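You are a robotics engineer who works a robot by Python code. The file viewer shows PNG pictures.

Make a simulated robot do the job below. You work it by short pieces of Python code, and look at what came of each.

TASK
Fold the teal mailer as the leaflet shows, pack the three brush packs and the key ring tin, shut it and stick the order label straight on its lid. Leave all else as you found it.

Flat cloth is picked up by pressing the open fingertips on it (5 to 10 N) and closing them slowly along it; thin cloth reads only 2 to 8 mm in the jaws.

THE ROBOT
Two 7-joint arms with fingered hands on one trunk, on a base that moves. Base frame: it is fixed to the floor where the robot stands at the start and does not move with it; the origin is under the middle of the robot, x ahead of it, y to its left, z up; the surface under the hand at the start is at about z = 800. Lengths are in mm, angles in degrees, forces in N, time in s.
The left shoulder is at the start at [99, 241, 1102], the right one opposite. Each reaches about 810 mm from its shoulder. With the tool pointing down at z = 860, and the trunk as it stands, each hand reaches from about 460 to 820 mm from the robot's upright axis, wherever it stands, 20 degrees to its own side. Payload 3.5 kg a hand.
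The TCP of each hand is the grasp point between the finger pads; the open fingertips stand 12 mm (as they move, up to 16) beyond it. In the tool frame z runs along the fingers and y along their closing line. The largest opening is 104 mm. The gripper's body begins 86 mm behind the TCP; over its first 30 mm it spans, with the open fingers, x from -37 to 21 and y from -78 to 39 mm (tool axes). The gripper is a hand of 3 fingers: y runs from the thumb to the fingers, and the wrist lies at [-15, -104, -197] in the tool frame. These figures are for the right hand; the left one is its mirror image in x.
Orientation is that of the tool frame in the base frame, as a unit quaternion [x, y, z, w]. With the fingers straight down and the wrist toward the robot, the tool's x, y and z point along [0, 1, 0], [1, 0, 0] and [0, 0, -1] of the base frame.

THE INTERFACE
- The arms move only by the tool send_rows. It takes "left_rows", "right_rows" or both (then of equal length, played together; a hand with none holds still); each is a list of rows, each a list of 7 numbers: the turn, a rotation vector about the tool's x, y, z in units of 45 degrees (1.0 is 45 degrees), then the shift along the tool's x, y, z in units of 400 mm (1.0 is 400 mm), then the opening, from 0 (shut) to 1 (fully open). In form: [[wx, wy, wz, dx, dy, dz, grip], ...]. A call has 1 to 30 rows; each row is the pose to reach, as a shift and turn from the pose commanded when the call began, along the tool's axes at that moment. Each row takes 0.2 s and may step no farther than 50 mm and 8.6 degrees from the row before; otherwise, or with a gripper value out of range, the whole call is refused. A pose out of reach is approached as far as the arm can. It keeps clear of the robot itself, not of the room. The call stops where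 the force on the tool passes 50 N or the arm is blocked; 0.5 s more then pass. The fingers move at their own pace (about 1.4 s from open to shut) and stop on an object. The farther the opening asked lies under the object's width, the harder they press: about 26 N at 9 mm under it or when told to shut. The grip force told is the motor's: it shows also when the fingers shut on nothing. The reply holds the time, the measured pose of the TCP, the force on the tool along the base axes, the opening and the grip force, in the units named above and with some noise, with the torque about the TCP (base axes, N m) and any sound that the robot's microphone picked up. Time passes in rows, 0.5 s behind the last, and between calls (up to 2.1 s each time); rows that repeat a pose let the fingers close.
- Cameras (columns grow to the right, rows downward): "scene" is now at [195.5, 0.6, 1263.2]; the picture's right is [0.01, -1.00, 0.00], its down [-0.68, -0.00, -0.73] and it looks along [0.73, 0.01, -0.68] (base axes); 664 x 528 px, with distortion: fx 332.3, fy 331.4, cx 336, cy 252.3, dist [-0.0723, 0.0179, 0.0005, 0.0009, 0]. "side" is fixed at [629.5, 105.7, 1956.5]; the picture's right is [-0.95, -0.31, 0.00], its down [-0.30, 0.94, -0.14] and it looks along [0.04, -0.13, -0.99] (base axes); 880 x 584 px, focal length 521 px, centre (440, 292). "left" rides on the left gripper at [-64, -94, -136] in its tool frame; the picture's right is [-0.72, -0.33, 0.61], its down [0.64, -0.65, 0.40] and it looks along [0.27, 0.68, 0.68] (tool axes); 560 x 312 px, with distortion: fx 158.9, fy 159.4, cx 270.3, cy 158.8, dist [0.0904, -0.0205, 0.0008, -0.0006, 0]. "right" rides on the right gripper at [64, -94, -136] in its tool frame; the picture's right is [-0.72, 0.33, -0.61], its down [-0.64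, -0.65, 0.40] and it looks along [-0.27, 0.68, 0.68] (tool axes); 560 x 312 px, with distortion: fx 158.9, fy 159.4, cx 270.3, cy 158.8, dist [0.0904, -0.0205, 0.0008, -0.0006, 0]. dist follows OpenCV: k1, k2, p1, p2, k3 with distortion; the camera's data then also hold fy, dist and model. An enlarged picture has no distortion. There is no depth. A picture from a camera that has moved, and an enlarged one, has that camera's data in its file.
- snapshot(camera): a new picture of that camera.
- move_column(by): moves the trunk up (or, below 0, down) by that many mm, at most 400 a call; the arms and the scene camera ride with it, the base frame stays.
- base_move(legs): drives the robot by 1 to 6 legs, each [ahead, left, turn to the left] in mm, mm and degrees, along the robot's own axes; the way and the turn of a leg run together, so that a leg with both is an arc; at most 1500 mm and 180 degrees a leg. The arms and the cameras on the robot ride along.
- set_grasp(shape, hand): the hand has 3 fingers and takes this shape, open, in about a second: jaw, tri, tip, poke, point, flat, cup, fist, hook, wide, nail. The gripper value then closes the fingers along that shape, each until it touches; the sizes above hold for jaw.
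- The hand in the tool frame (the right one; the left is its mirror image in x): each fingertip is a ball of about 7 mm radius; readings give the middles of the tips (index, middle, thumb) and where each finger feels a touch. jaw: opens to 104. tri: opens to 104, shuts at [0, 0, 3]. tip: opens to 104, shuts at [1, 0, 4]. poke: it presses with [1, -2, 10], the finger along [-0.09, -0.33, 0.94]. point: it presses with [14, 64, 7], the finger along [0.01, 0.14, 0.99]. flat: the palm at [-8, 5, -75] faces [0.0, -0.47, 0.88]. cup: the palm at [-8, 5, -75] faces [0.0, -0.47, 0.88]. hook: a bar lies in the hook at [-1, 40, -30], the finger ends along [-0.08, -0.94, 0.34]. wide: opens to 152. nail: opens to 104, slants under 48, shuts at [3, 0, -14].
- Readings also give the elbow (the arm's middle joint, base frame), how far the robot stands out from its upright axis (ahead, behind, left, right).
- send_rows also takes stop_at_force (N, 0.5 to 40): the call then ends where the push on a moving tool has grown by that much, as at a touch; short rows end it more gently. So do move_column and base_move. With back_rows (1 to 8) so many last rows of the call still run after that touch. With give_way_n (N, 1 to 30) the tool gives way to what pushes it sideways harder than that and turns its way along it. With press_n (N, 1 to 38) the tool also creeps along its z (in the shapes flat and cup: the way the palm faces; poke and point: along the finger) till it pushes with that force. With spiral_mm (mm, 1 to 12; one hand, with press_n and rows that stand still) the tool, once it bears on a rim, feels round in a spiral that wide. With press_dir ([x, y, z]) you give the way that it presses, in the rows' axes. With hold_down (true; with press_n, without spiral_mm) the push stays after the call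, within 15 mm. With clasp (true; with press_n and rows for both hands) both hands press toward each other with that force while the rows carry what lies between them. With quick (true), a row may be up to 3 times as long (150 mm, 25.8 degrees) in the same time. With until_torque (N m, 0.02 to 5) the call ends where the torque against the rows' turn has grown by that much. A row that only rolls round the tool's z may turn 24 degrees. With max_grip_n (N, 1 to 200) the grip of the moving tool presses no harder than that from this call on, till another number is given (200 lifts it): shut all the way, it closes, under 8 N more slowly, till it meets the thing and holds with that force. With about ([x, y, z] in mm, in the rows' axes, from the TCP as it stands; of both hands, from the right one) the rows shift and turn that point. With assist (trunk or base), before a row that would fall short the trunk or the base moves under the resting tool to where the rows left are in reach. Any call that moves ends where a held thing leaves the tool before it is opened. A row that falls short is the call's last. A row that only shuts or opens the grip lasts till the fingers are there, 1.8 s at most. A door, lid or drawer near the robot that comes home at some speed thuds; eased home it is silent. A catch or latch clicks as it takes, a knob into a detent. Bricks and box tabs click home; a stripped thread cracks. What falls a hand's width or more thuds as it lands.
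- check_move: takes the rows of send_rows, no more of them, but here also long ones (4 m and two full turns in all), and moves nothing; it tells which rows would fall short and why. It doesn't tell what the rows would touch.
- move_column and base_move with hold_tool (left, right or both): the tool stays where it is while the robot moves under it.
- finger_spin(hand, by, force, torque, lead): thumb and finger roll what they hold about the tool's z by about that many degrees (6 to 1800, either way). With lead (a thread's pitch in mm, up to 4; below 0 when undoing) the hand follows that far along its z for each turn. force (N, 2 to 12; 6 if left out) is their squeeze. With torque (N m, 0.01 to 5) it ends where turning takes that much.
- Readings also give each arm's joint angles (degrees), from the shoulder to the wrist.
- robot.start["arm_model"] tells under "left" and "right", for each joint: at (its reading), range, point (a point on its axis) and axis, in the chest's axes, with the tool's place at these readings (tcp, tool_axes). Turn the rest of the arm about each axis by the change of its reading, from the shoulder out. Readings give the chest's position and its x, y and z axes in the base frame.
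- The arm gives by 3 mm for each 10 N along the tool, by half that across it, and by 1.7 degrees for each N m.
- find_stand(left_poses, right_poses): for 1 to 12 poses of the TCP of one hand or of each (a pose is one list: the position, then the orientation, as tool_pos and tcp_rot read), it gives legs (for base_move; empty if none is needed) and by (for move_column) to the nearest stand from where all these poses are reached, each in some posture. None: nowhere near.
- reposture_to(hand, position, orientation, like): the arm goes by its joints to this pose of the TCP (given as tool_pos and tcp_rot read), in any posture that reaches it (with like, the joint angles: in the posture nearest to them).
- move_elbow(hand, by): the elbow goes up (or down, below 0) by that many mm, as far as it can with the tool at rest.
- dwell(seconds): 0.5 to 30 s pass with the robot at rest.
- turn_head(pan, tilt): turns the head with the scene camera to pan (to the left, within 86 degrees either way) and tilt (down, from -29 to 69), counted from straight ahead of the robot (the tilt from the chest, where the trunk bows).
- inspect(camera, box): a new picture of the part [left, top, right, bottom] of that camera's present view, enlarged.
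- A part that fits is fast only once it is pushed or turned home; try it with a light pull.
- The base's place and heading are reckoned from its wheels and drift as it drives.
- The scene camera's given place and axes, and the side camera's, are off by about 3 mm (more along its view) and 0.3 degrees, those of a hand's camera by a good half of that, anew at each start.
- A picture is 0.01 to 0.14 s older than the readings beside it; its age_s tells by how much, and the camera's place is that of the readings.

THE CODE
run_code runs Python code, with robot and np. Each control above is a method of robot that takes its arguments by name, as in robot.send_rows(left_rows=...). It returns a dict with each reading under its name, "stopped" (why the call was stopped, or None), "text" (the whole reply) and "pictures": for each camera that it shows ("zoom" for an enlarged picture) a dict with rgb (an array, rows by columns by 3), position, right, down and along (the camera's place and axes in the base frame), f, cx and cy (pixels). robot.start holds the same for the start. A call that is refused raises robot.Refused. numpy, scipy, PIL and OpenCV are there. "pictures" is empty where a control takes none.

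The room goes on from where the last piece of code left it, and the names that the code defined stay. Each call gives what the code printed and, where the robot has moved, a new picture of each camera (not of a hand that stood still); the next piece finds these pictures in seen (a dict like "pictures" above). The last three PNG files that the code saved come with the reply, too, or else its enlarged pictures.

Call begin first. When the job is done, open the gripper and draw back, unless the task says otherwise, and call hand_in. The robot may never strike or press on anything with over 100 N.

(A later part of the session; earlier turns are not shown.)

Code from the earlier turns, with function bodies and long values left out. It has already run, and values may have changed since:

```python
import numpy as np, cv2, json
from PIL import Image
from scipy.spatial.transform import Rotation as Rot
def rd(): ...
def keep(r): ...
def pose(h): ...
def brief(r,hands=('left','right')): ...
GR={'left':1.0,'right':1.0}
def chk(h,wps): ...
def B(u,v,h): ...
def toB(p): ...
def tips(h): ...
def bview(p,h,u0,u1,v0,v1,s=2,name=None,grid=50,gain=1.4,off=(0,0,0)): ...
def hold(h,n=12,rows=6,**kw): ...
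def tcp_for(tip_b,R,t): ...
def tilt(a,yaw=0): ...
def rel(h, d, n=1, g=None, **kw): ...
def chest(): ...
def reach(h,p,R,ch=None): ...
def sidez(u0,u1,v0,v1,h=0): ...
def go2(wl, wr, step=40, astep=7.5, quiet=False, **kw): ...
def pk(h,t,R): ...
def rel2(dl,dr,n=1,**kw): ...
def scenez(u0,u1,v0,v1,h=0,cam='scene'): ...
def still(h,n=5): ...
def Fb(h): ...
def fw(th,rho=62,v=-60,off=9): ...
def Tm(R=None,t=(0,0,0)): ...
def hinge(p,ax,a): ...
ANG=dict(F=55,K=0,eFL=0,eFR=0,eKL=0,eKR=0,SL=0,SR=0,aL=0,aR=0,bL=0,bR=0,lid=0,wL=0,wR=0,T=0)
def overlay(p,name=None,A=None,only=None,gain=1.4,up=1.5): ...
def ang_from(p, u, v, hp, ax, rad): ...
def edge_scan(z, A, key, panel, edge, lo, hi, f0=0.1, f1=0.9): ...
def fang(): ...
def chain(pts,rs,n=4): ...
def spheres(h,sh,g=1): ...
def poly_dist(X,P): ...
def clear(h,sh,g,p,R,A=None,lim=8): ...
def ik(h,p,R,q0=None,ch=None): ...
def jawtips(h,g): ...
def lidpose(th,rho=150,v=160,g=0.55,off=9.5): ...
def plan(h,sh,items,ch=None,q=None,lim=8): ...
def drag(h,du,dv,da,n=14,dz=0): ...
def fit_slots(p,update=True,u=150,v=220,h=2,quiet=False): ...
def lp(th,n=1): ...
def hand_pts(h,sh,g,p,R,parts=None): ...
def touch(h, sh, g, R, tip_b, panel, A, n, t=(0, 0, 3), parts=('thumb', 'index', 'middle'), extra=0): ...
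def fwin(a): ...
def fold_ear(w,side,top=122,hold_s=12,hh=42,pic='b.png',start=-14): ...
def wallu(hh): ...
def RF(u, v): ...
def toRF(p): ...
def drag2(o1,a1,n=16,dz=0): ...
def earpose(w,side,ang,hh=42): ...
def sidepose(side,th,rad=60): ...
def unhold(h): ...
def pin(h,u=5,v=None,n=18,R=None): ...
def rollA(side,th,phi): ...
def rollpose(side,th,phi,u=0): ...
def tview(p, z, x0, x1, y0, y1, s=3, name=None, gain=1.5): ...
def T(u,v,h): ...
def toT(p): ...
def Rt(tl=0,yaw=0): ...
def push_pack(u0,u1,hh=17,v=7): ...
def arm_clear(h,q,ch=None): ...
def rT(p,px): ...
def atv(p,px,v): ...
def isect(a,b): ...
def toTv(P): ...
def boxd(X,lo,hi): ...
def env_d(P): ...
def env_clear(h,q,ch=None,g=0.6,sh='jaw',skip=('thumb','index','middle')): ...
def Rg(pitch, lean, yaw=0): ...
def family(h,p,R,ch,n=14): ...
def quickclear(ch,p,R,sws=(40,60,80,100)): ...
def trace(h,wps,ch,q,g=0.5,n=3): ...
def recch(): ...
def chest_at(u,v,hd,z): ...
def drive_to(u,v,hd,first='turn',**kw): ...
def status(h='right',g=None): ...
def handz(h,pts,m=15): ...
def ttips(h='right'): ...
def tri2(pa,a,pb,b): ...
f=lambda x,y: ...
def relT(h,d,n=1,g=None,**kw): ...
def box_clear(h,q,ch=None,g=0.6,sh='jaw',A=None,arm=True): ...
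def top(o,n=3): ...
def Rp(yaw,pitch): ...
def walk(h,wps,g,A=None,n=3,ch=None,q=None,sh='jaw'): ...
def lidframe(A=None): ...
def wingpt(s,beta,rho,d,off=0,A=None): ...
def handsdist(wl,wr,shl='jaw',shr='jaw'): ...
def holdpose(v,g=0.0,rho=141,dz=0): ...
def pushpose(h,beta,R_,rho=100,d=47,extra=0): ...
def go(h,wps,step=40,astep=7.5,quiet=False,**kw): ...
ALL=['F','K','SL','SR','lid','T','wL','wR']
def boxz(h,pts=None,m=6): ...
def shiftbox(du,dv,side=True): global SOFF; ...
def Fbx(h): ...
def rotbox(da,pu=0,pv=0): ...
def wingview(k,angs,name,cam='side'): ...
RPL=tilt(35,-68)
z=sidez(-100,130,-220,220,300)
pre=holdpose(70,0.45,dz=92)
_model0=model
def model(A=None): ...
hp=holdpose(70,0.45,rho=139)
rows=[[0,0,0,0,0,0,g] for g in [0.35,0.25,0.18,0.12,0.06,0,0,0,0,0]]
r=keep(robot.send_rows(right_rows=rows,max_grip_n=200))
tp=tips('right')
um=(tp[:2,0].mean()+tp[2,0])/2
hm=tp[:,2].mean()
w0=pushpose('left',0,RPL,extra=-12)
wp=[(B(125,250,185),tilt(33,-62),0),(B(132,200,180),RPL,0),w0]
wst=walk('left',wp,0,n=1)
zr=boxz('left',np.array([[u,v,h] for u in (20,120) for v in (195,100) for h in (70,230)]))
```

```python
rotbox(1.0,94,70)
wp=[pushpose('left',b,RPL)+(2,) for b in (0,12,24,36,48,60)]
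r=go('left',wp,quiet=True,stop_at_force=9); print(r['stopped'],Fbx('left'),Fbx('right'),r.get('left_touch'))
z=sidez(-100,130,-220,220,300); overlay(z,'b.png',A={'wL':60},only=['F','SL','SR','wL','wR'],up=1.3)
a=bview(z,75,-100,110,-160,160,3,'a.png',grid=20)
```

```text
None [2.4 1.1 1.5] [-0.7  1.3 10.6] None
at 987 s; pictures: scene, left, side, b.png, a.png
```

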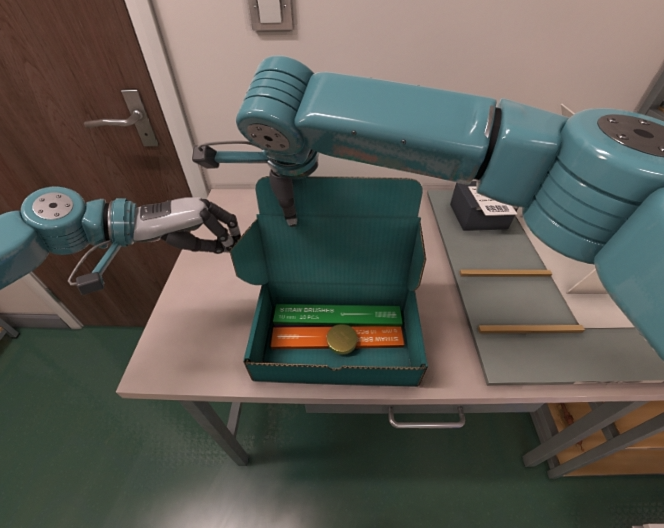

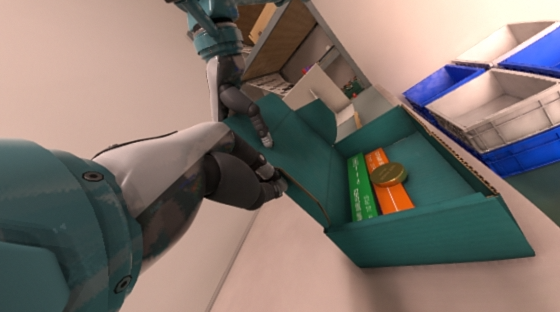

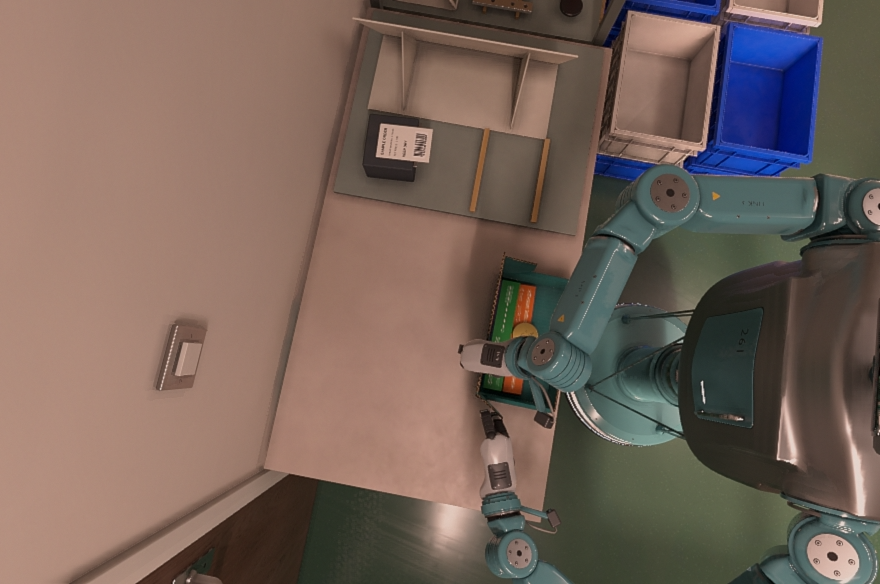

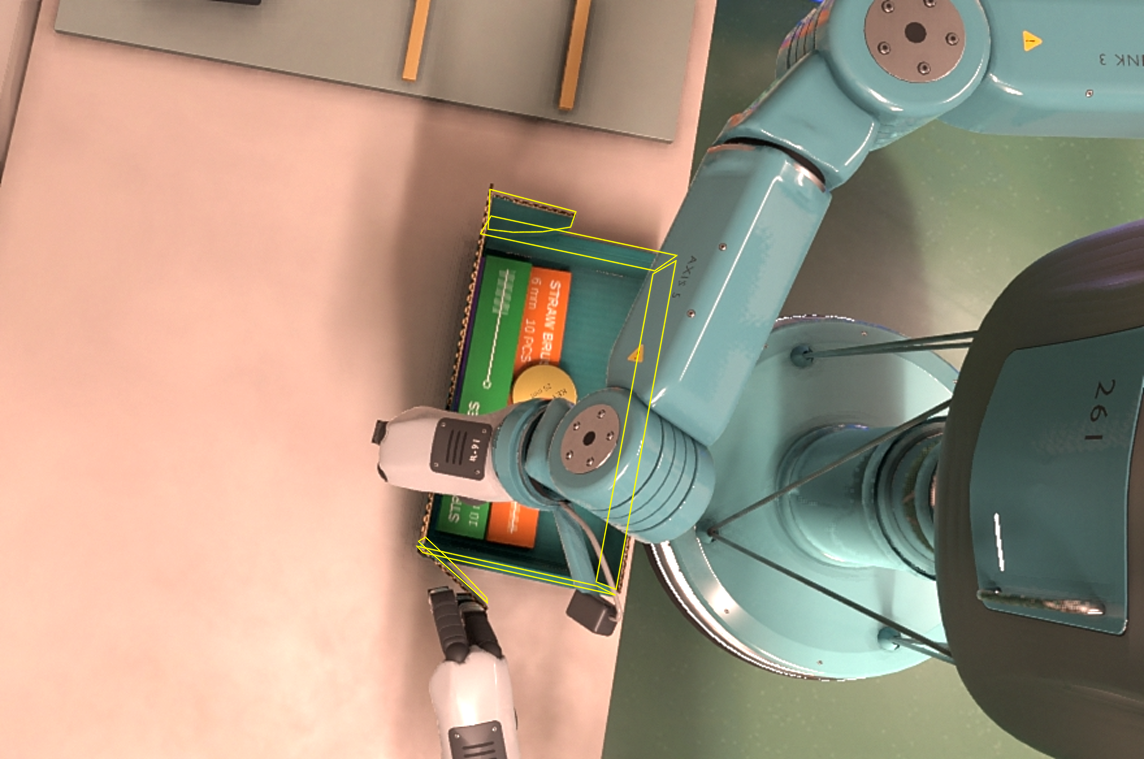

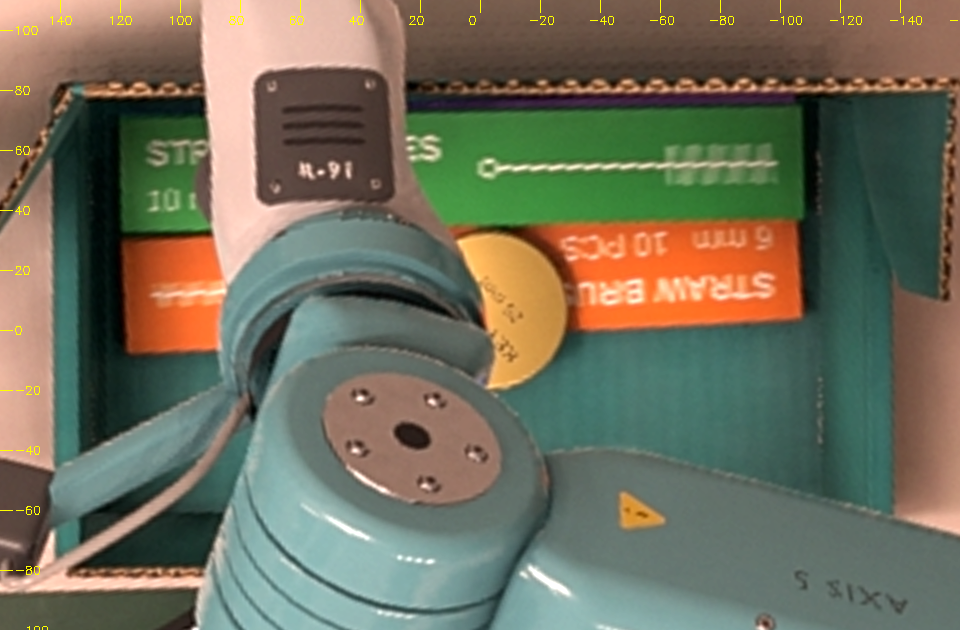

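```python
shiftbox(0,2.5,side=False); rotbox(0.4)
wp=[pushpose('left',b,RPL)+(2,) for b in (72,85,97,108)]
print(handsdist(wp[-1],(*pose('right'),0)))
r=go('left',wp,quiet=True,stop_at_force=9); print(r['stopped'],Fbx('left'),Fbx('right'),r.get('left_touch'))
r=keep(robot.dwell(seconds=3)); a=wingview('wL',range(60,130,10),None)
wp=[pushpose('left',b,RPL)+(2,) for b in (97,86,72,55)]
r=go('left',wp,quiet=True); r=keep(robot.dwell(seconds=1))
b=wingview('wL',range(60,130,10),None); Image.fromarray(np.hstack([a,b])).save('a.png')
```

```text
47.47440529657277
None [ 0.6  2.8 -0.1] [ 0.2  1.6 10.2] [None, [10.0, 25.2, -2.2], None]
at 995 s; pictures: scene, left, side, a.png
```

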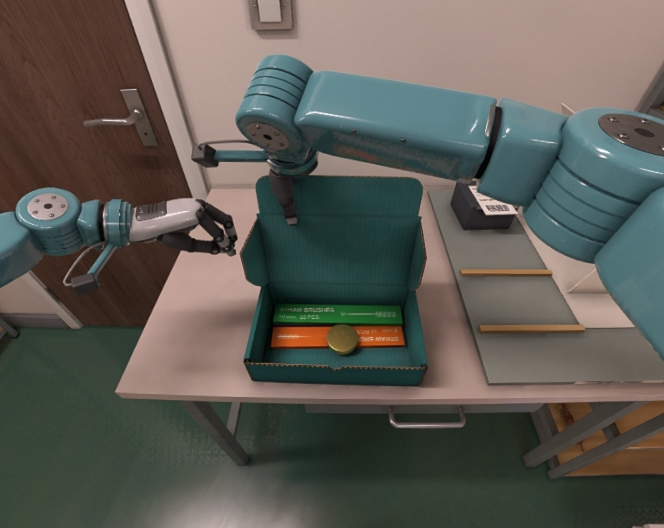

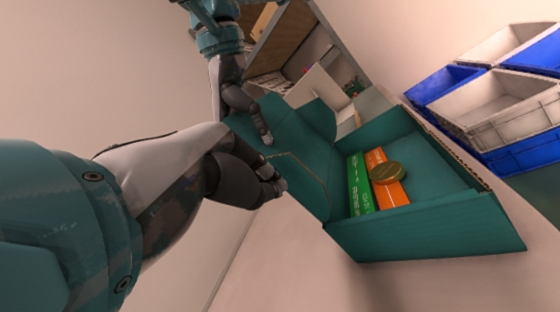

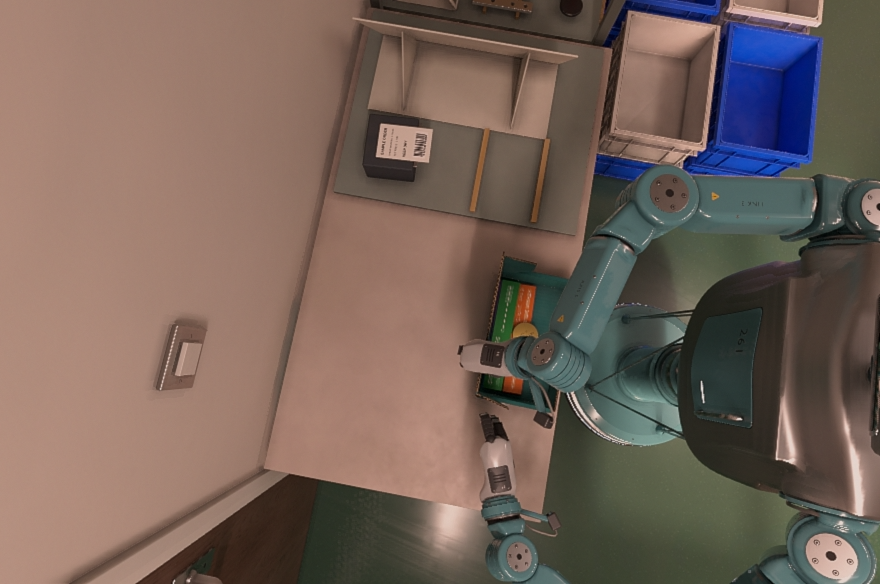

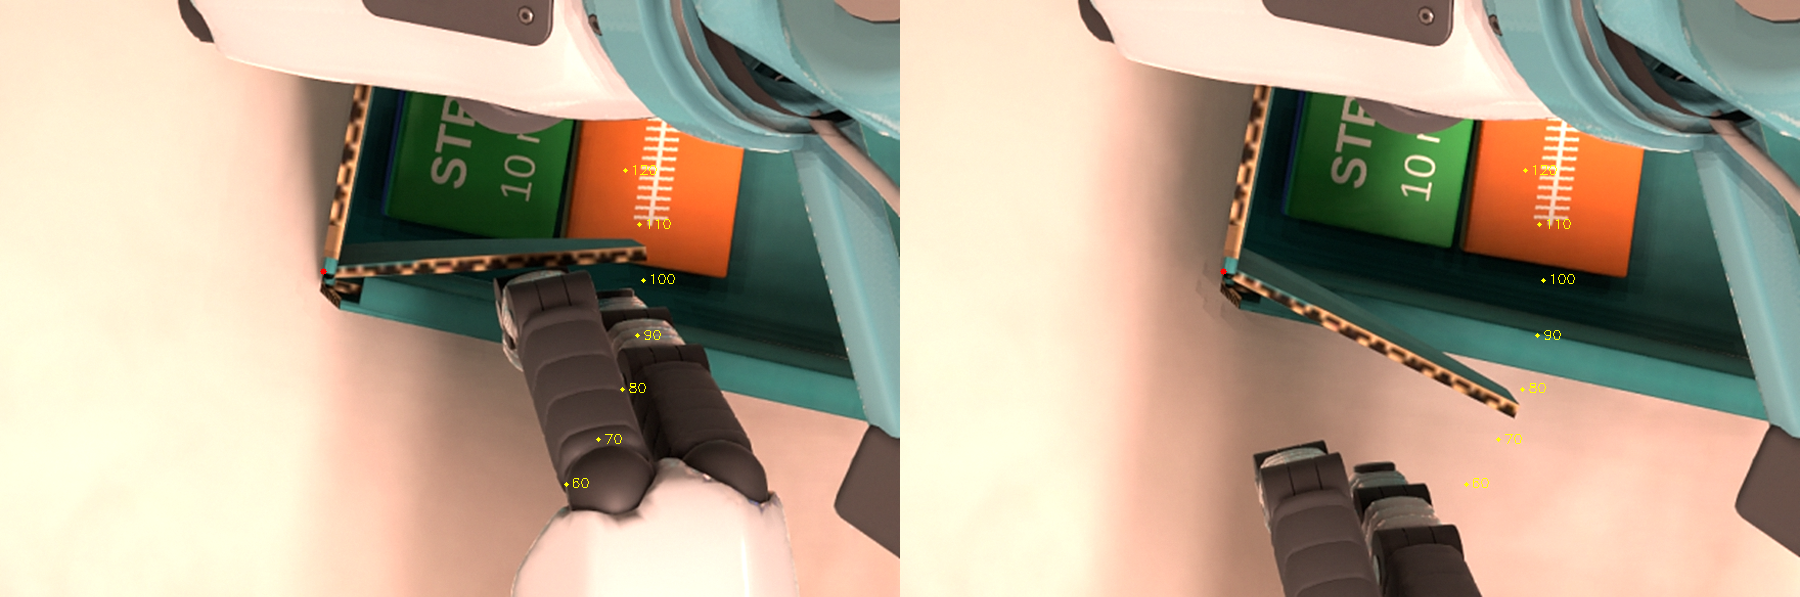

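```python
wp=[pushpose('left',b,RPL)+(2,) for b in (72,86,100,111,120.3)]
print(handsdist(wp[-1],(*pose('right'),0)))
r=go('left',wp,quiet=True,stop_at_force=9); print(r['stopped'],Fbx('left'),Fbx('right'),r.get('left_touch'))
r=keep(robot.dwell(seconds=3)); a=wingview('wL',range(60,130,10),None)
wp=[pushpose('left',b,RPL)+(2,) for b in (109,98,86,72,58)]
r=go('left',wp,quiet=True); r=keep(robot.dwell(seconds=1))
b=wingview('wL',range(60,130,10),None); Image.fromarray(np.hstack([a,b])).save('a.png')
wingview('wR',range(60,130,10),'b.png');
```

```text
39.44387012187999
None [-0.7  1.8 -0.3] [1.8 1.6 8.6] [None, [11.1, 25.6, -1.9], None]
at 1004 s; pictures: scene, side, a.png, b.png
```

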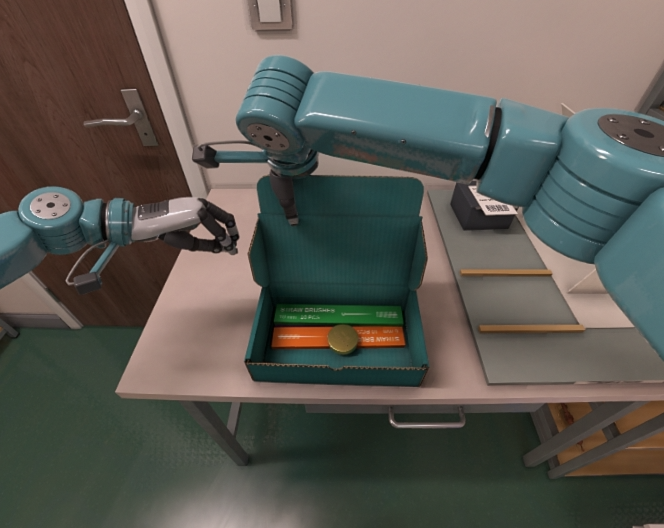

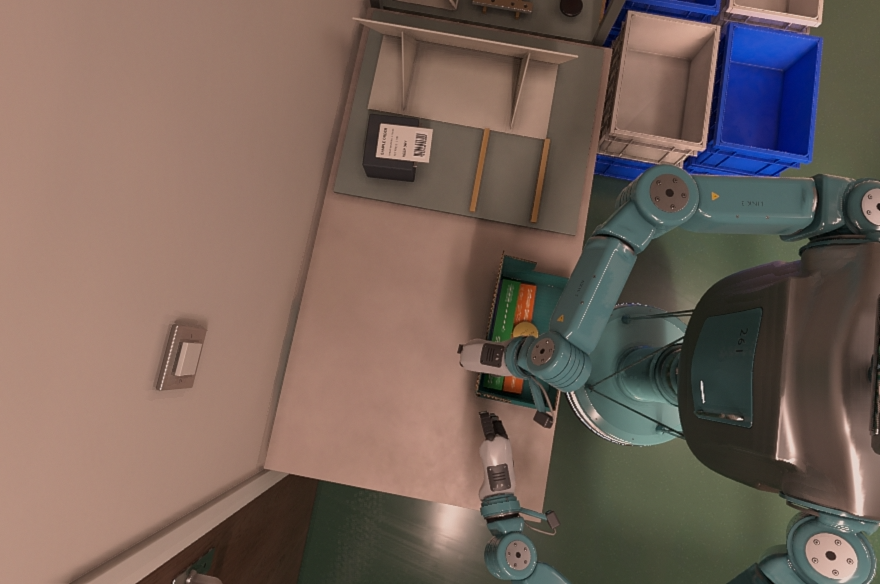

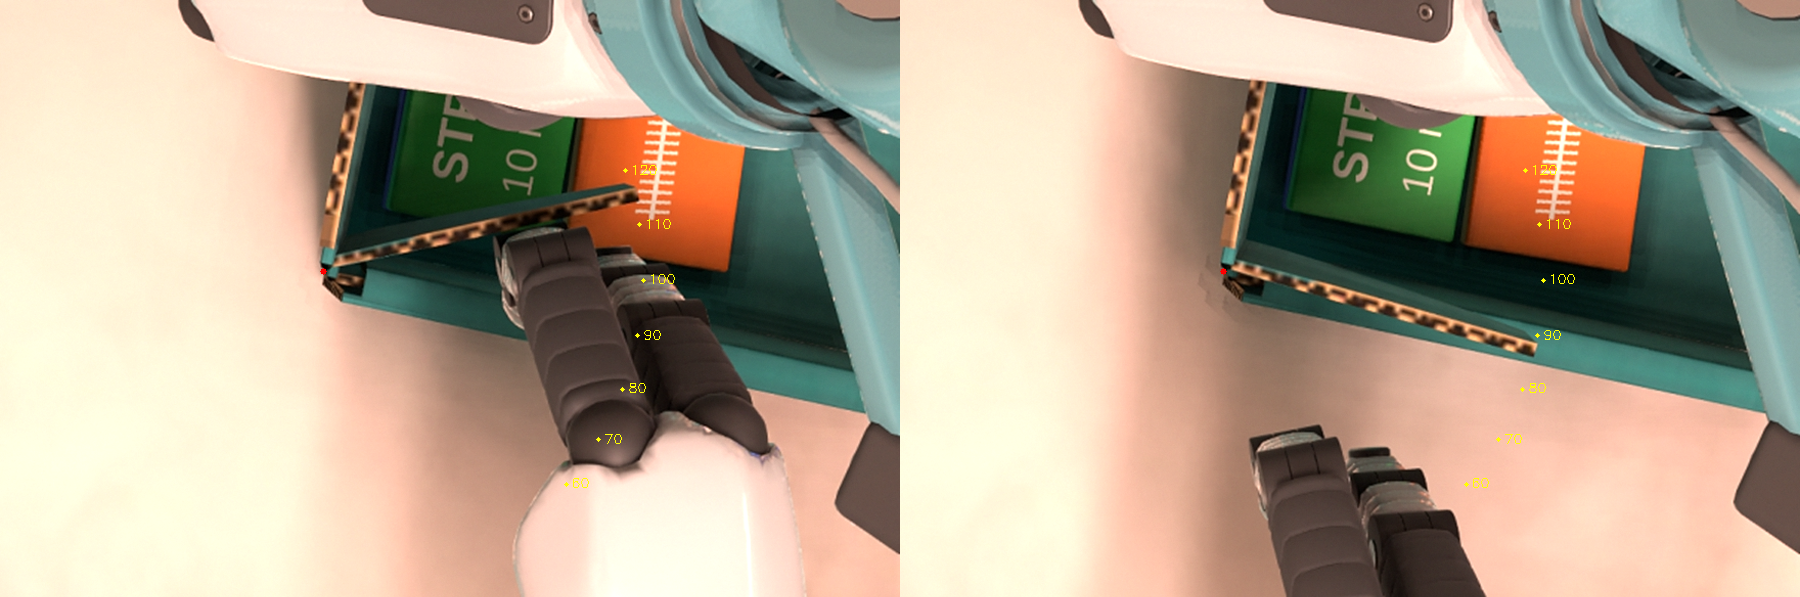

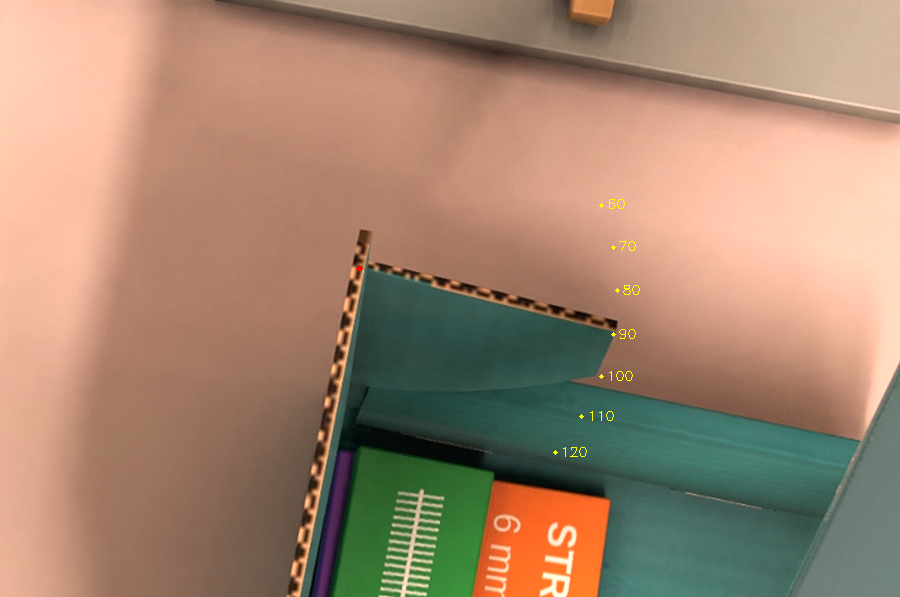

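```python
wp=[pushpose('left',b,RPL)+(2,) for b in (80,95,108,117,123.5)]
r=go('left',wp,quiet=True,stop_at_force=9); print(r['stopped'],Fbx('left'),Fbx('right'),r.get('left_touch'))
r=keep(robot.dwell(seconds=2)); a=wingview('wL',range(60,130,10),None)
wp=[pushpose('left',b,RPL)+(2,) for b in (112,100,88,74,58)]
r=go('left',wp,quiet=True); r=keep(robot.dwell(seconds=1))
b=wingview('wL',range(60,130,10),None); Image.fromarray(np.hstack([a,b])).save('a.png')
```

```text
None [-0.6  2.4  0.7] [ 1.6 -0.4  9.4] [None, [11.8, 25.6, -2.0], None]
at 1013 s; pictures: scene, left, side, a.png
```

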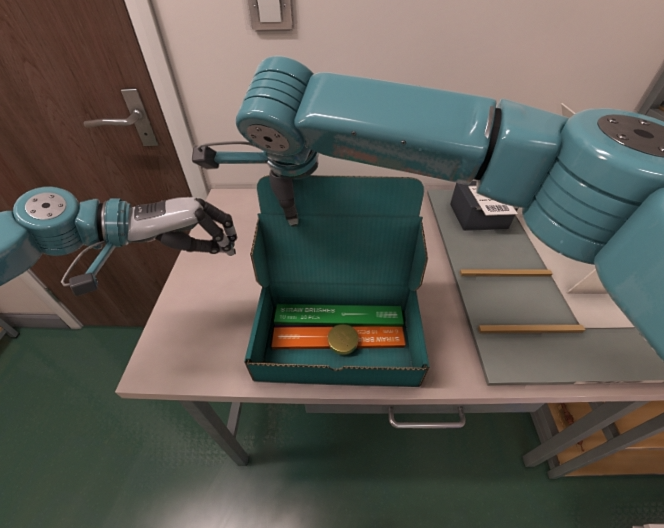

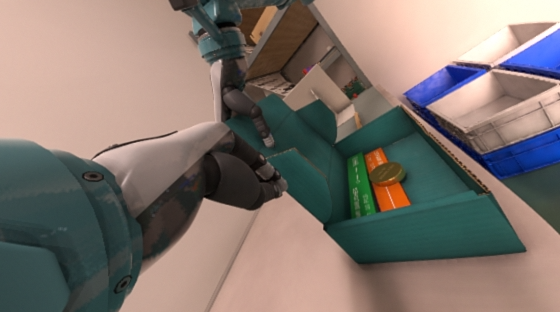

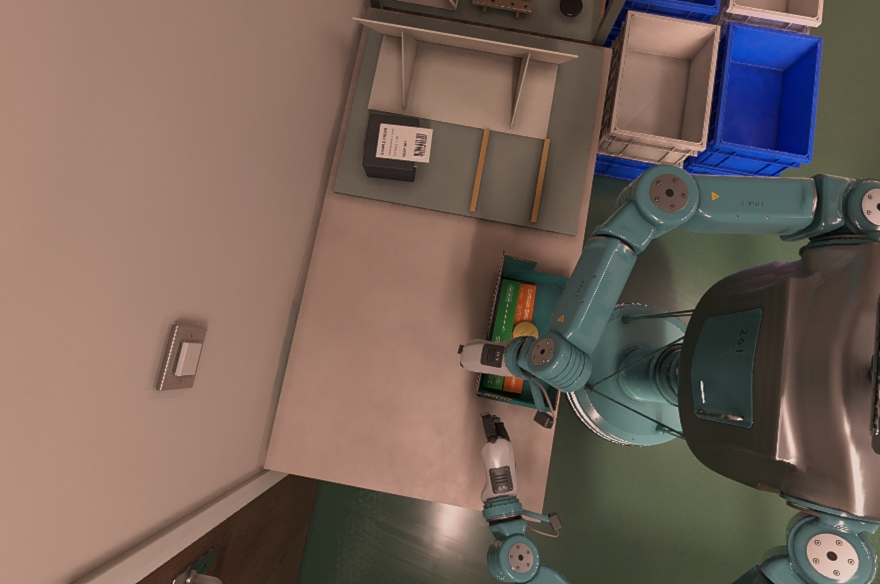

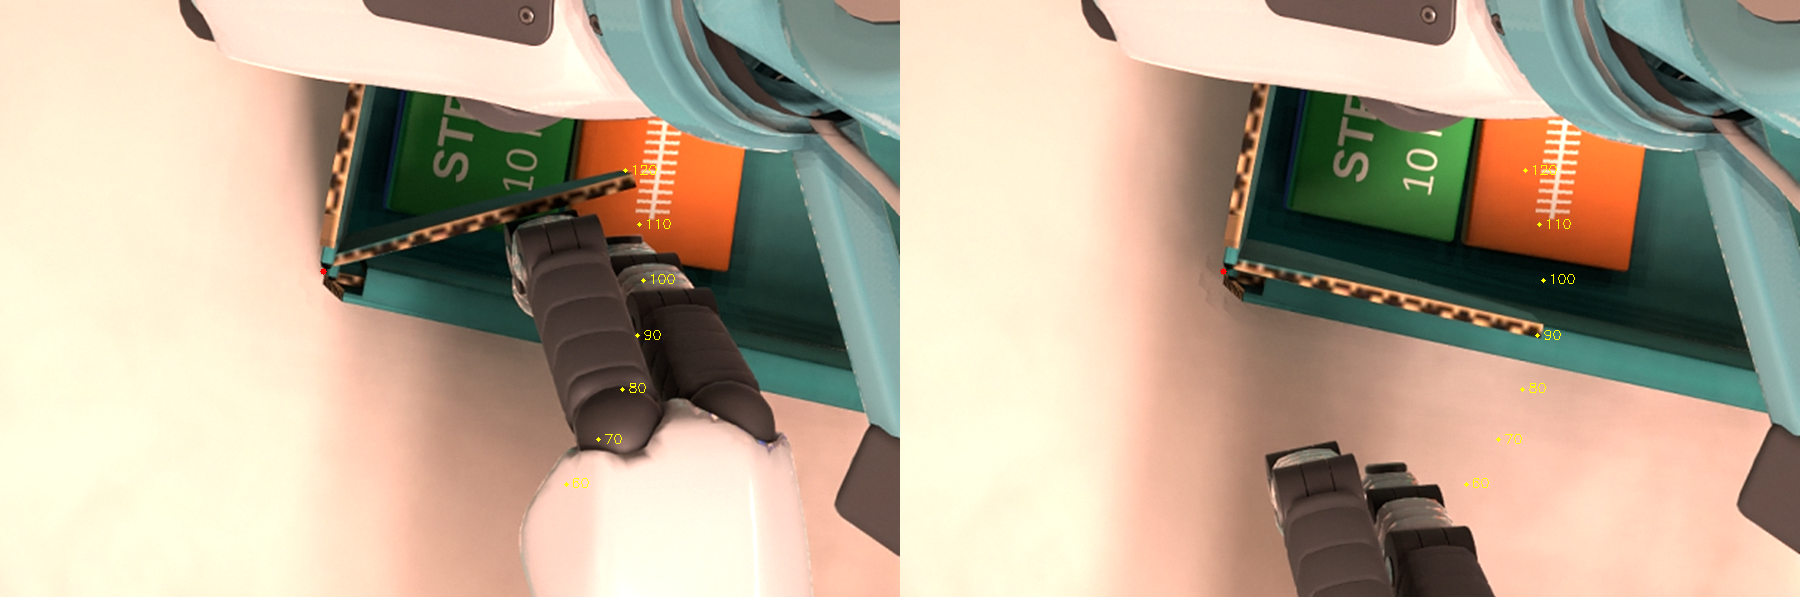

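```python
ANG['wL']=89.5; ANG['wR']=88.5
shiftbox(0,-1.3,side=False)
wp=[(B(60,215,185),tilt(33,-62),0),(B(70,270,170),tilt(30,-58),0)]
assert walk('left',wp,0,n=1)>10
go('left',wp,quiet=True)
def tuckframe(A=None):
    a=dict(ANG); a.update(A or {}); o,er,nin=lidframe(A); c=o+147.5*er; b=np.radians(a['T'])
    ed=np.cos(b)*er+np.sin(b)*nin; nout=np.sin(b)*er-np.cos(b)*nin
    return c,ed,nout
def tuckpinch(beta,v=0,d=50,g=0,lag=0):
    c,ed,no=tuckframe({'T':beta}); th=np.degrees(np.arctan2(ed[2],ed[0]))%360
    R_=tilt(th-90-lag,0); return (tcp_for(c+d*ed+[0,v,0],R_,(0,1,3)),R_,g)
q=np.array(rd()['right_joint angles'])
for b in (0,20,40,60,80,92,102):
    w_=tuckpinch(b,0,lag=max(0,(b-70)*0.3)); q,e=ik('right',w_[0],w_[1],q)
    o=box_clear('right',q,None,0.05,'jaw',{'T':b}); o={k:v for k,v in o.items() if not k.endswith('/T')}; o.update(env_clear('right',q,None,0)[0])
    print(b,np.round(toB(w_[0])),'d%.0f e%.0f'%(reach('right',w_[0],w_[1]),e),np.round(q).astype(int).tolist(),top(o))
```

```text
[ 81. 502. 185.] d433 e0 [49, 59, -41, 95, 122, -46, -59] [('index/wL', 68), ('middle/wL', 74), ('index/lid', 75)]
[ 92. 557. 170.] d453 e0 [41, 56, -27, 89, 114, -55, -58] [('index/wL', 123), ('index/lid', 125), ('middle/wL', 128)]
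0 [100.  -0. 277.] d487 e0 [115, 10, -96, 78, 78, -80, 71] [('middle/lid', 41), ('index/lid', 41), ('thumb/lid', 42)]
20 [ 81.   0. 276.] d410 e0 [117, 14, -101, 102, 56, -81, 95] [('middle/lid', 41), ('index/lid', 41), ('thumb/lid', 42)]
40 [ 65.   0. 268.] d355 e0 [118, 11, -112, 117, 33, -91, 116] [('middle/lid', 41), ('index/lid', 41), ('thumb/lid', 42)]
60 [ 51.  -0. 255.] d343 e0 [115, 1, -125, 120, 14, -109, 131] [('middle/lid', 41), ('index/lid', 41), ('thumb/lid', 42)]
80 [ 44.  -0. 239.] d370 e13 [123, -23, -147, 114, 29, -115, 161] [('index/lid', 39), ('middle/lid', 39), ('thumb/lid', 40)]
92 [ 42.   0. 228.] d396 e42 [121, -23, -147, 111, 27, -115, 158] [('index/lid', 32), ('middle/lid', 32), ('thumb/lid', 33)]
102 [ 42.  -0. 219.] d422 e0 [68, 11, -110, 99, -65, -107, 100] [('middle/lid', 39), ('index/lid', 39), ('thumb/lid', 39)]
at 1014 s; pictures: scene, left, side
```

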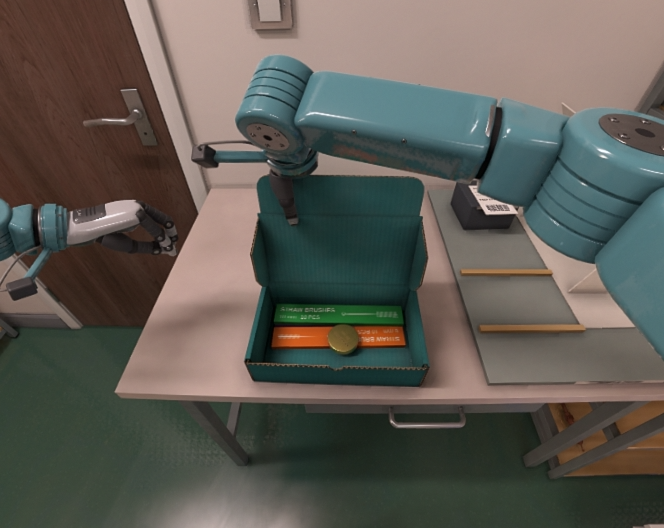

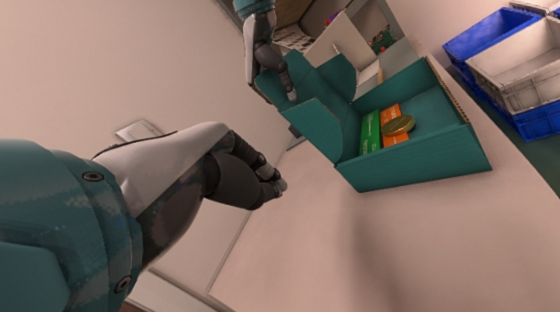

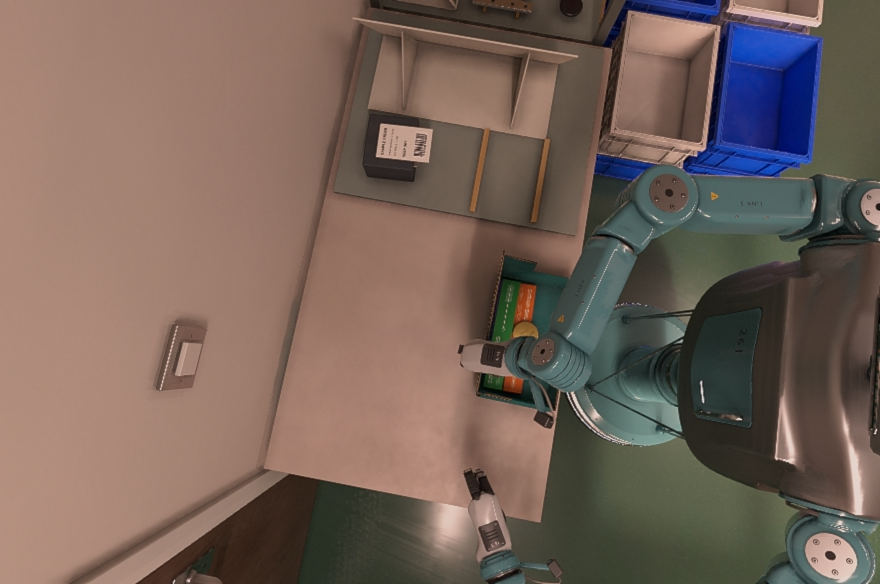

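```python
def tuckpinch(beta,v=0,d=50,g=0,lag=0,gam=0):
    c,ed,no=tuckframe({'T':beta}); th=np.degrees(np.arctan2(ed[2],ed[0]))%360
    R_=tilt(th-90-lag,0)*Rot.from_rotvec([0,np.radians(gam),0]); return (tcp_for(c+d*ed+[0,v,0],R_,(0,1,3)),R_,g)
for back,gam in ((0,30),(60,0),(60,25),(40,35)):
    ch=chest_at(-452-back,290,0,1200); q=np.array(rd()['right_joint angles']); print(back,gam)
    for b in (0,20,40,60,80,92,102):
        w_=tuckpinch(b,0,lag=max(0,(b-70)*0.3),gam=gam); q,e=ik('right',w_[0],w_[1],q,ch)
        o=box_clear('right',q,ch,0.05,'jaw',{'T':b}); o={k:v for k,v in o.items() if k not in('thumb/T','index/T','middle/T')}; o.update(env_clear('right',q,ch,0)[0])
        print('  ',b,'d%.0f e%.0f'%(reach('right',w_[0],w_[1],ch),e),np.round(q).astype(int).tolist(),top(o,2))
```

```text
0 30
   0 d433 e0 [96, 28, -78, 96, 68, -67, 83] [('middle/lid', 35), ('thumb/lid', 42)]
   20 d362 e0 [89, 33, -78, 115, 38, -66, 95] [('middle/lid', 35), ('thumb/lid', 42)]
   40 d316 e0 [76, 34, -78, 126, 5, -69, 99] [('middle/lid', 35), ('thumb/lid', 42)]
   60 d314 e0 [61, 35, -80, 126, -32, -64, 100] [('middle/lid', 35), ('thumb/lid', 42)]
   80 d348 e0 [49, 33, -78, 118, -65, -56, 110] [('middle/lid', 35), ('thumb/lid', 43)]
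   92 d376 e0 [44, 32, -77, 111, -83, -55, 119] [('middle/lid', 34), ('thumb/lid', 42)]
   102 d403 e0 [46, 31, -82, 104, -94, -60, 127] [('wrist/F', 18), ('wrist/SR', 23)]
60 0
   0 d534 e0 [109, 4, -91, 59, 74, -78, 58] [('middle/lid', 41), ('index/lid', 41)]
   20 d455 e0 [109, 13, -96, 89, 51, -78, 84] [('middle/lid', 41), ('index/lid', 41)]
   40 d399 e0 [106, 14, -103, 105, 24, -87, 102] [('middle/lid', 41), ('index/lid', 41)]
   60 d384 e0 [95, 13, -109, 109, -7, -99, 108] [('middle/lid', 41), ('index/lid', 41)]
   80 d409 e0 [72, 14, -99, 102, -45, -96, 97] [('middle/lid', 40), ('index/lid', 40)]
   92 d434 e0 [52, 13, -82, 95, -71, -81, 95] [('middle/lid', 40), ('index/lid', 40)]
   102 d460 e0 [46, 11, -78, 87, -85, -77, 102] [('middle/lid', 39), ('index/lid', 39)]
60 25
   0 d497 e0 [98, 19, -78, 75, 71, -67, 68] [('middle/lid', 36), ('thumb/lid', 42)]
   20 d422 e0 [92, 27, -79, 99, 42, -63, 86] [('middle/lid', 36), ('thumb/lid', 42)]
   40 d371 e0 [81, 30, -79, 112, 9, -65, 95] [('middle/lid', 36), ('thumb/lid', 42)]
   60 d362 e0 [66, 30, -79, 115, -27, -62, 100] [('middle/lid', 36), ('thumb/lid', 42)]
   80 d391 e0 [55, 29, -78, 107, -61, -57, 111] [('middle/lid', 36), ('thumb/lid', 43)]
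   92 d417 e0 [49, 26, -76, 100, -79, -55, 120] [('middle/lid', 35), ('thumb/lid', 42)]
   102 d443 e0 [49, 25, -79, 93, -91, -59, 129] [('wrist/F', 25), ('fa/F', 31)]
40 35
   0 d466 e0 [92, 26, -73, 86, 69, -62, 75] [('middle/lid', 35), ('palm/T', 39)]
   20 d397 e0 [84, 32, -73, 106, 40, -57, 88] [('middle/lid', 35), ('palm/T', 39)]
   40 d354 e0 [71, 34, -70, 117, 6, -55, 94] [('middle/lid', 35), ('palm/T', 39)]
   60 d352 e0 [55, 34, -68, 117, -31, -47, 100] [('middle/lid', 35), ('palm/T', 39)]
   80 d383 e0 [39, 29, -60, 109, -71, -35, 116] [('middle/lid', 34), ('palm/T', 39)]
   92 d409 e0 [43, 30, -69, 102, -91, -43, 133] [('middle/lid', 34), ('palm/T', 40)]
   102 d434 e0 [53, 30, -85, 95, -95, -58, 141] [('wrist/F', 11), ('wrist/SR', 12)]
at 1014 s; pictures: none, as the robot has not moved
```

```python
r=rel('right',[0,0,3],2); print(Fbx('right'))
r=rel('right',[0,0,0],6,g=0.4); r=rel('right',[5,0,50],4)
pz=sidez(-100,130,-220,220,300); overlay(pz,'b.png',only=['F','SL','SR','wL','wR','T'],up=1.3)
w0=tuckpinch(0,0,48,0.4,gam=30)
go('right',[w0],quiet=True,step=20,stop_at_force=4); print(tips('right'))
chk('right',[tuckpinch(b,0,48,0,lag=max(0,(b-60)*0.3),gam=30) for b in range(6,103,6)])
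zr=boxz('right',np.array([[88,v,h] for v in (140,-60) for h in (180,290)])); overlay(zr,'a.png',only=ALL,up=2.3)
```

```text
[0.8 0.9 5.1]
[[126.4   7.1 270.2]
 [123.3  -8.1 261.4]
 [ 69.2   0.4 274.9]]
every row is in reach
right fingertips at the last pose, as now bent (base frame): [[528.0, -1.0, 1047.0], [538.0, -15.0, 1045.0], [523.0, -8.0, 990.0]]
at 1022 s; pictures: scene, right, side, b.png, a.png
```

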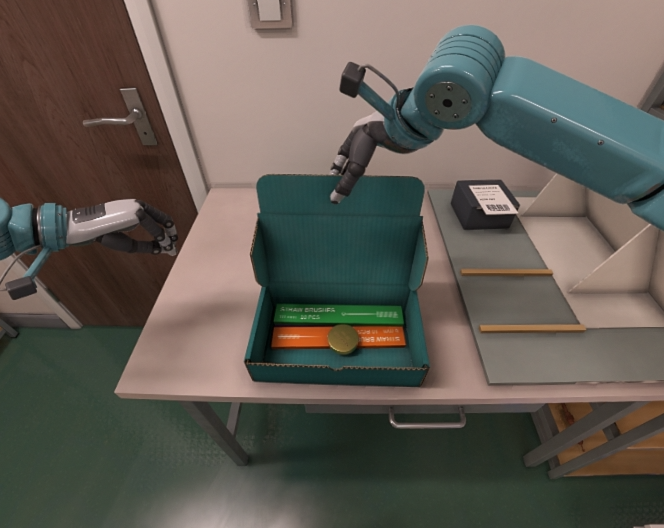

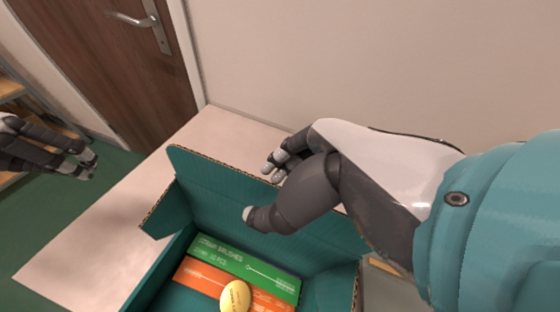

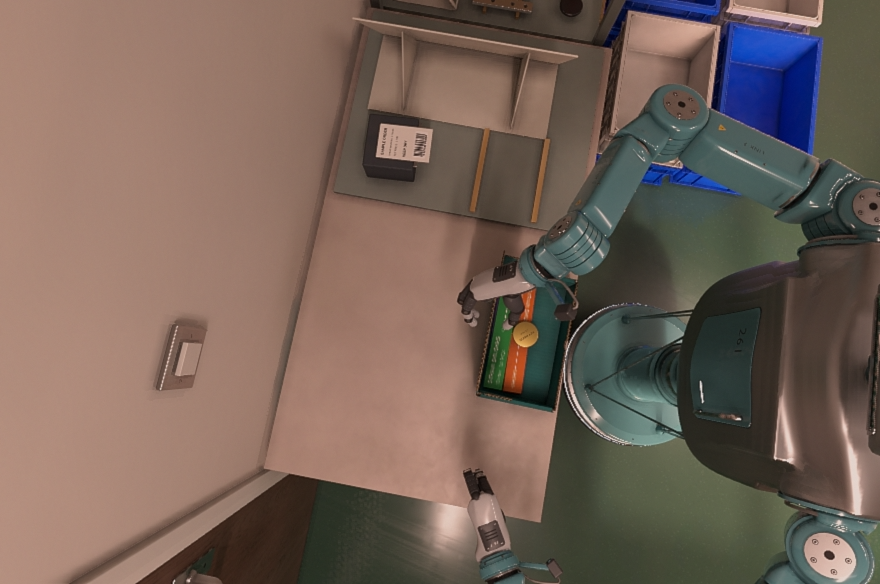

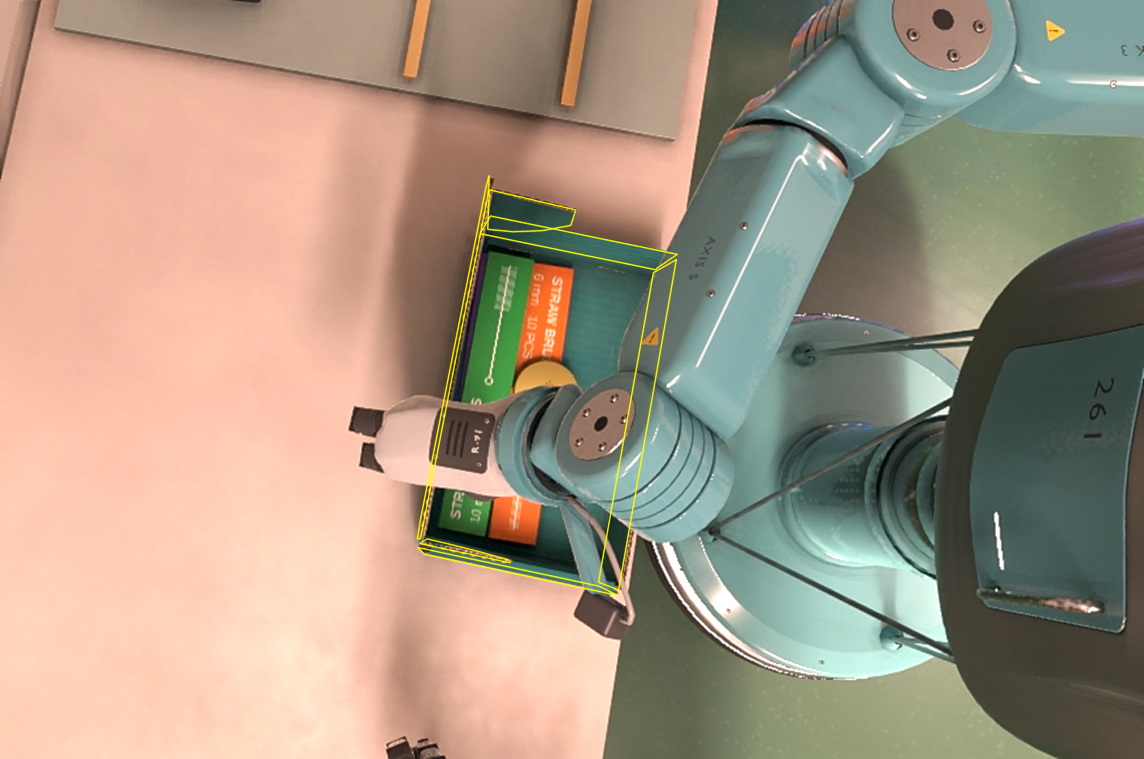

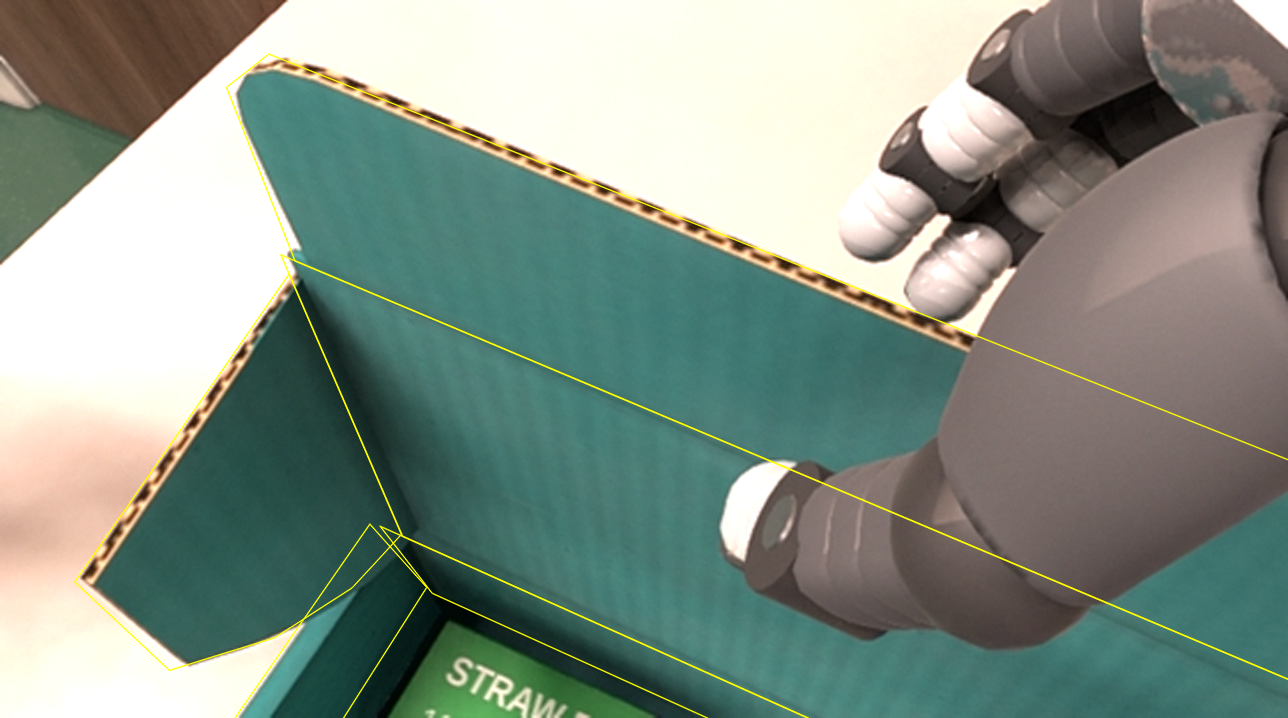

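```python
rows=[[0,0,0,0,0,0,g] for g in [0.3,0.2,0.14,0.08,0.03,0,0,0,0]]
r=keep(robot.send_rows(right_rows=rows,max_grip_n=20)); GR['right']=0; print(tips('right'),r.get('right_touch'),Fbx('right'))
def sideprofile(cam,name,A=None):
    z=boxz(cam,np.array([[u,v,h] for u in (-90,110) for v in (140,) for h in (0,290)])); overlay(z,name,A=A,only=['F','K','SL','lid','T','wL'],up=2.3); return z
for bs in ((5,10,15,20,25),(31,37,43,50)):
    r=go('right',[tuckpinch(b,0,48,0,gam=30)+(2,) for b in bs],quiet=True,stop_at_force=12); print(bs[-1],r['stopped'],Fbx('right'),r['right_ft_torque'],r['right_gripper_width'])
    if r['stopped']: break
sideprofile('left','a.png',{'T':bs[-1]});
```

```text
[[105.4   6.7 273.8]
 [103.9  -7.8 264.1]
 [ 92.9   1.2 272.3]] [[7.2, 1.2, 3.1], [-10.4, 0.7, 3.9], [1.0, -1.5, 1.2]] [-1.1 -0.6 -0.7]
25 None [ 0.2  0.3 -0.7] [-0.03, 0.07, -0.03] 0.3
50 None [-0.6 -0.3  8.1] [-0.06, 0.12, 0.09] 0.8
at 1032 s; pictures: scene, right, side, a.png
```

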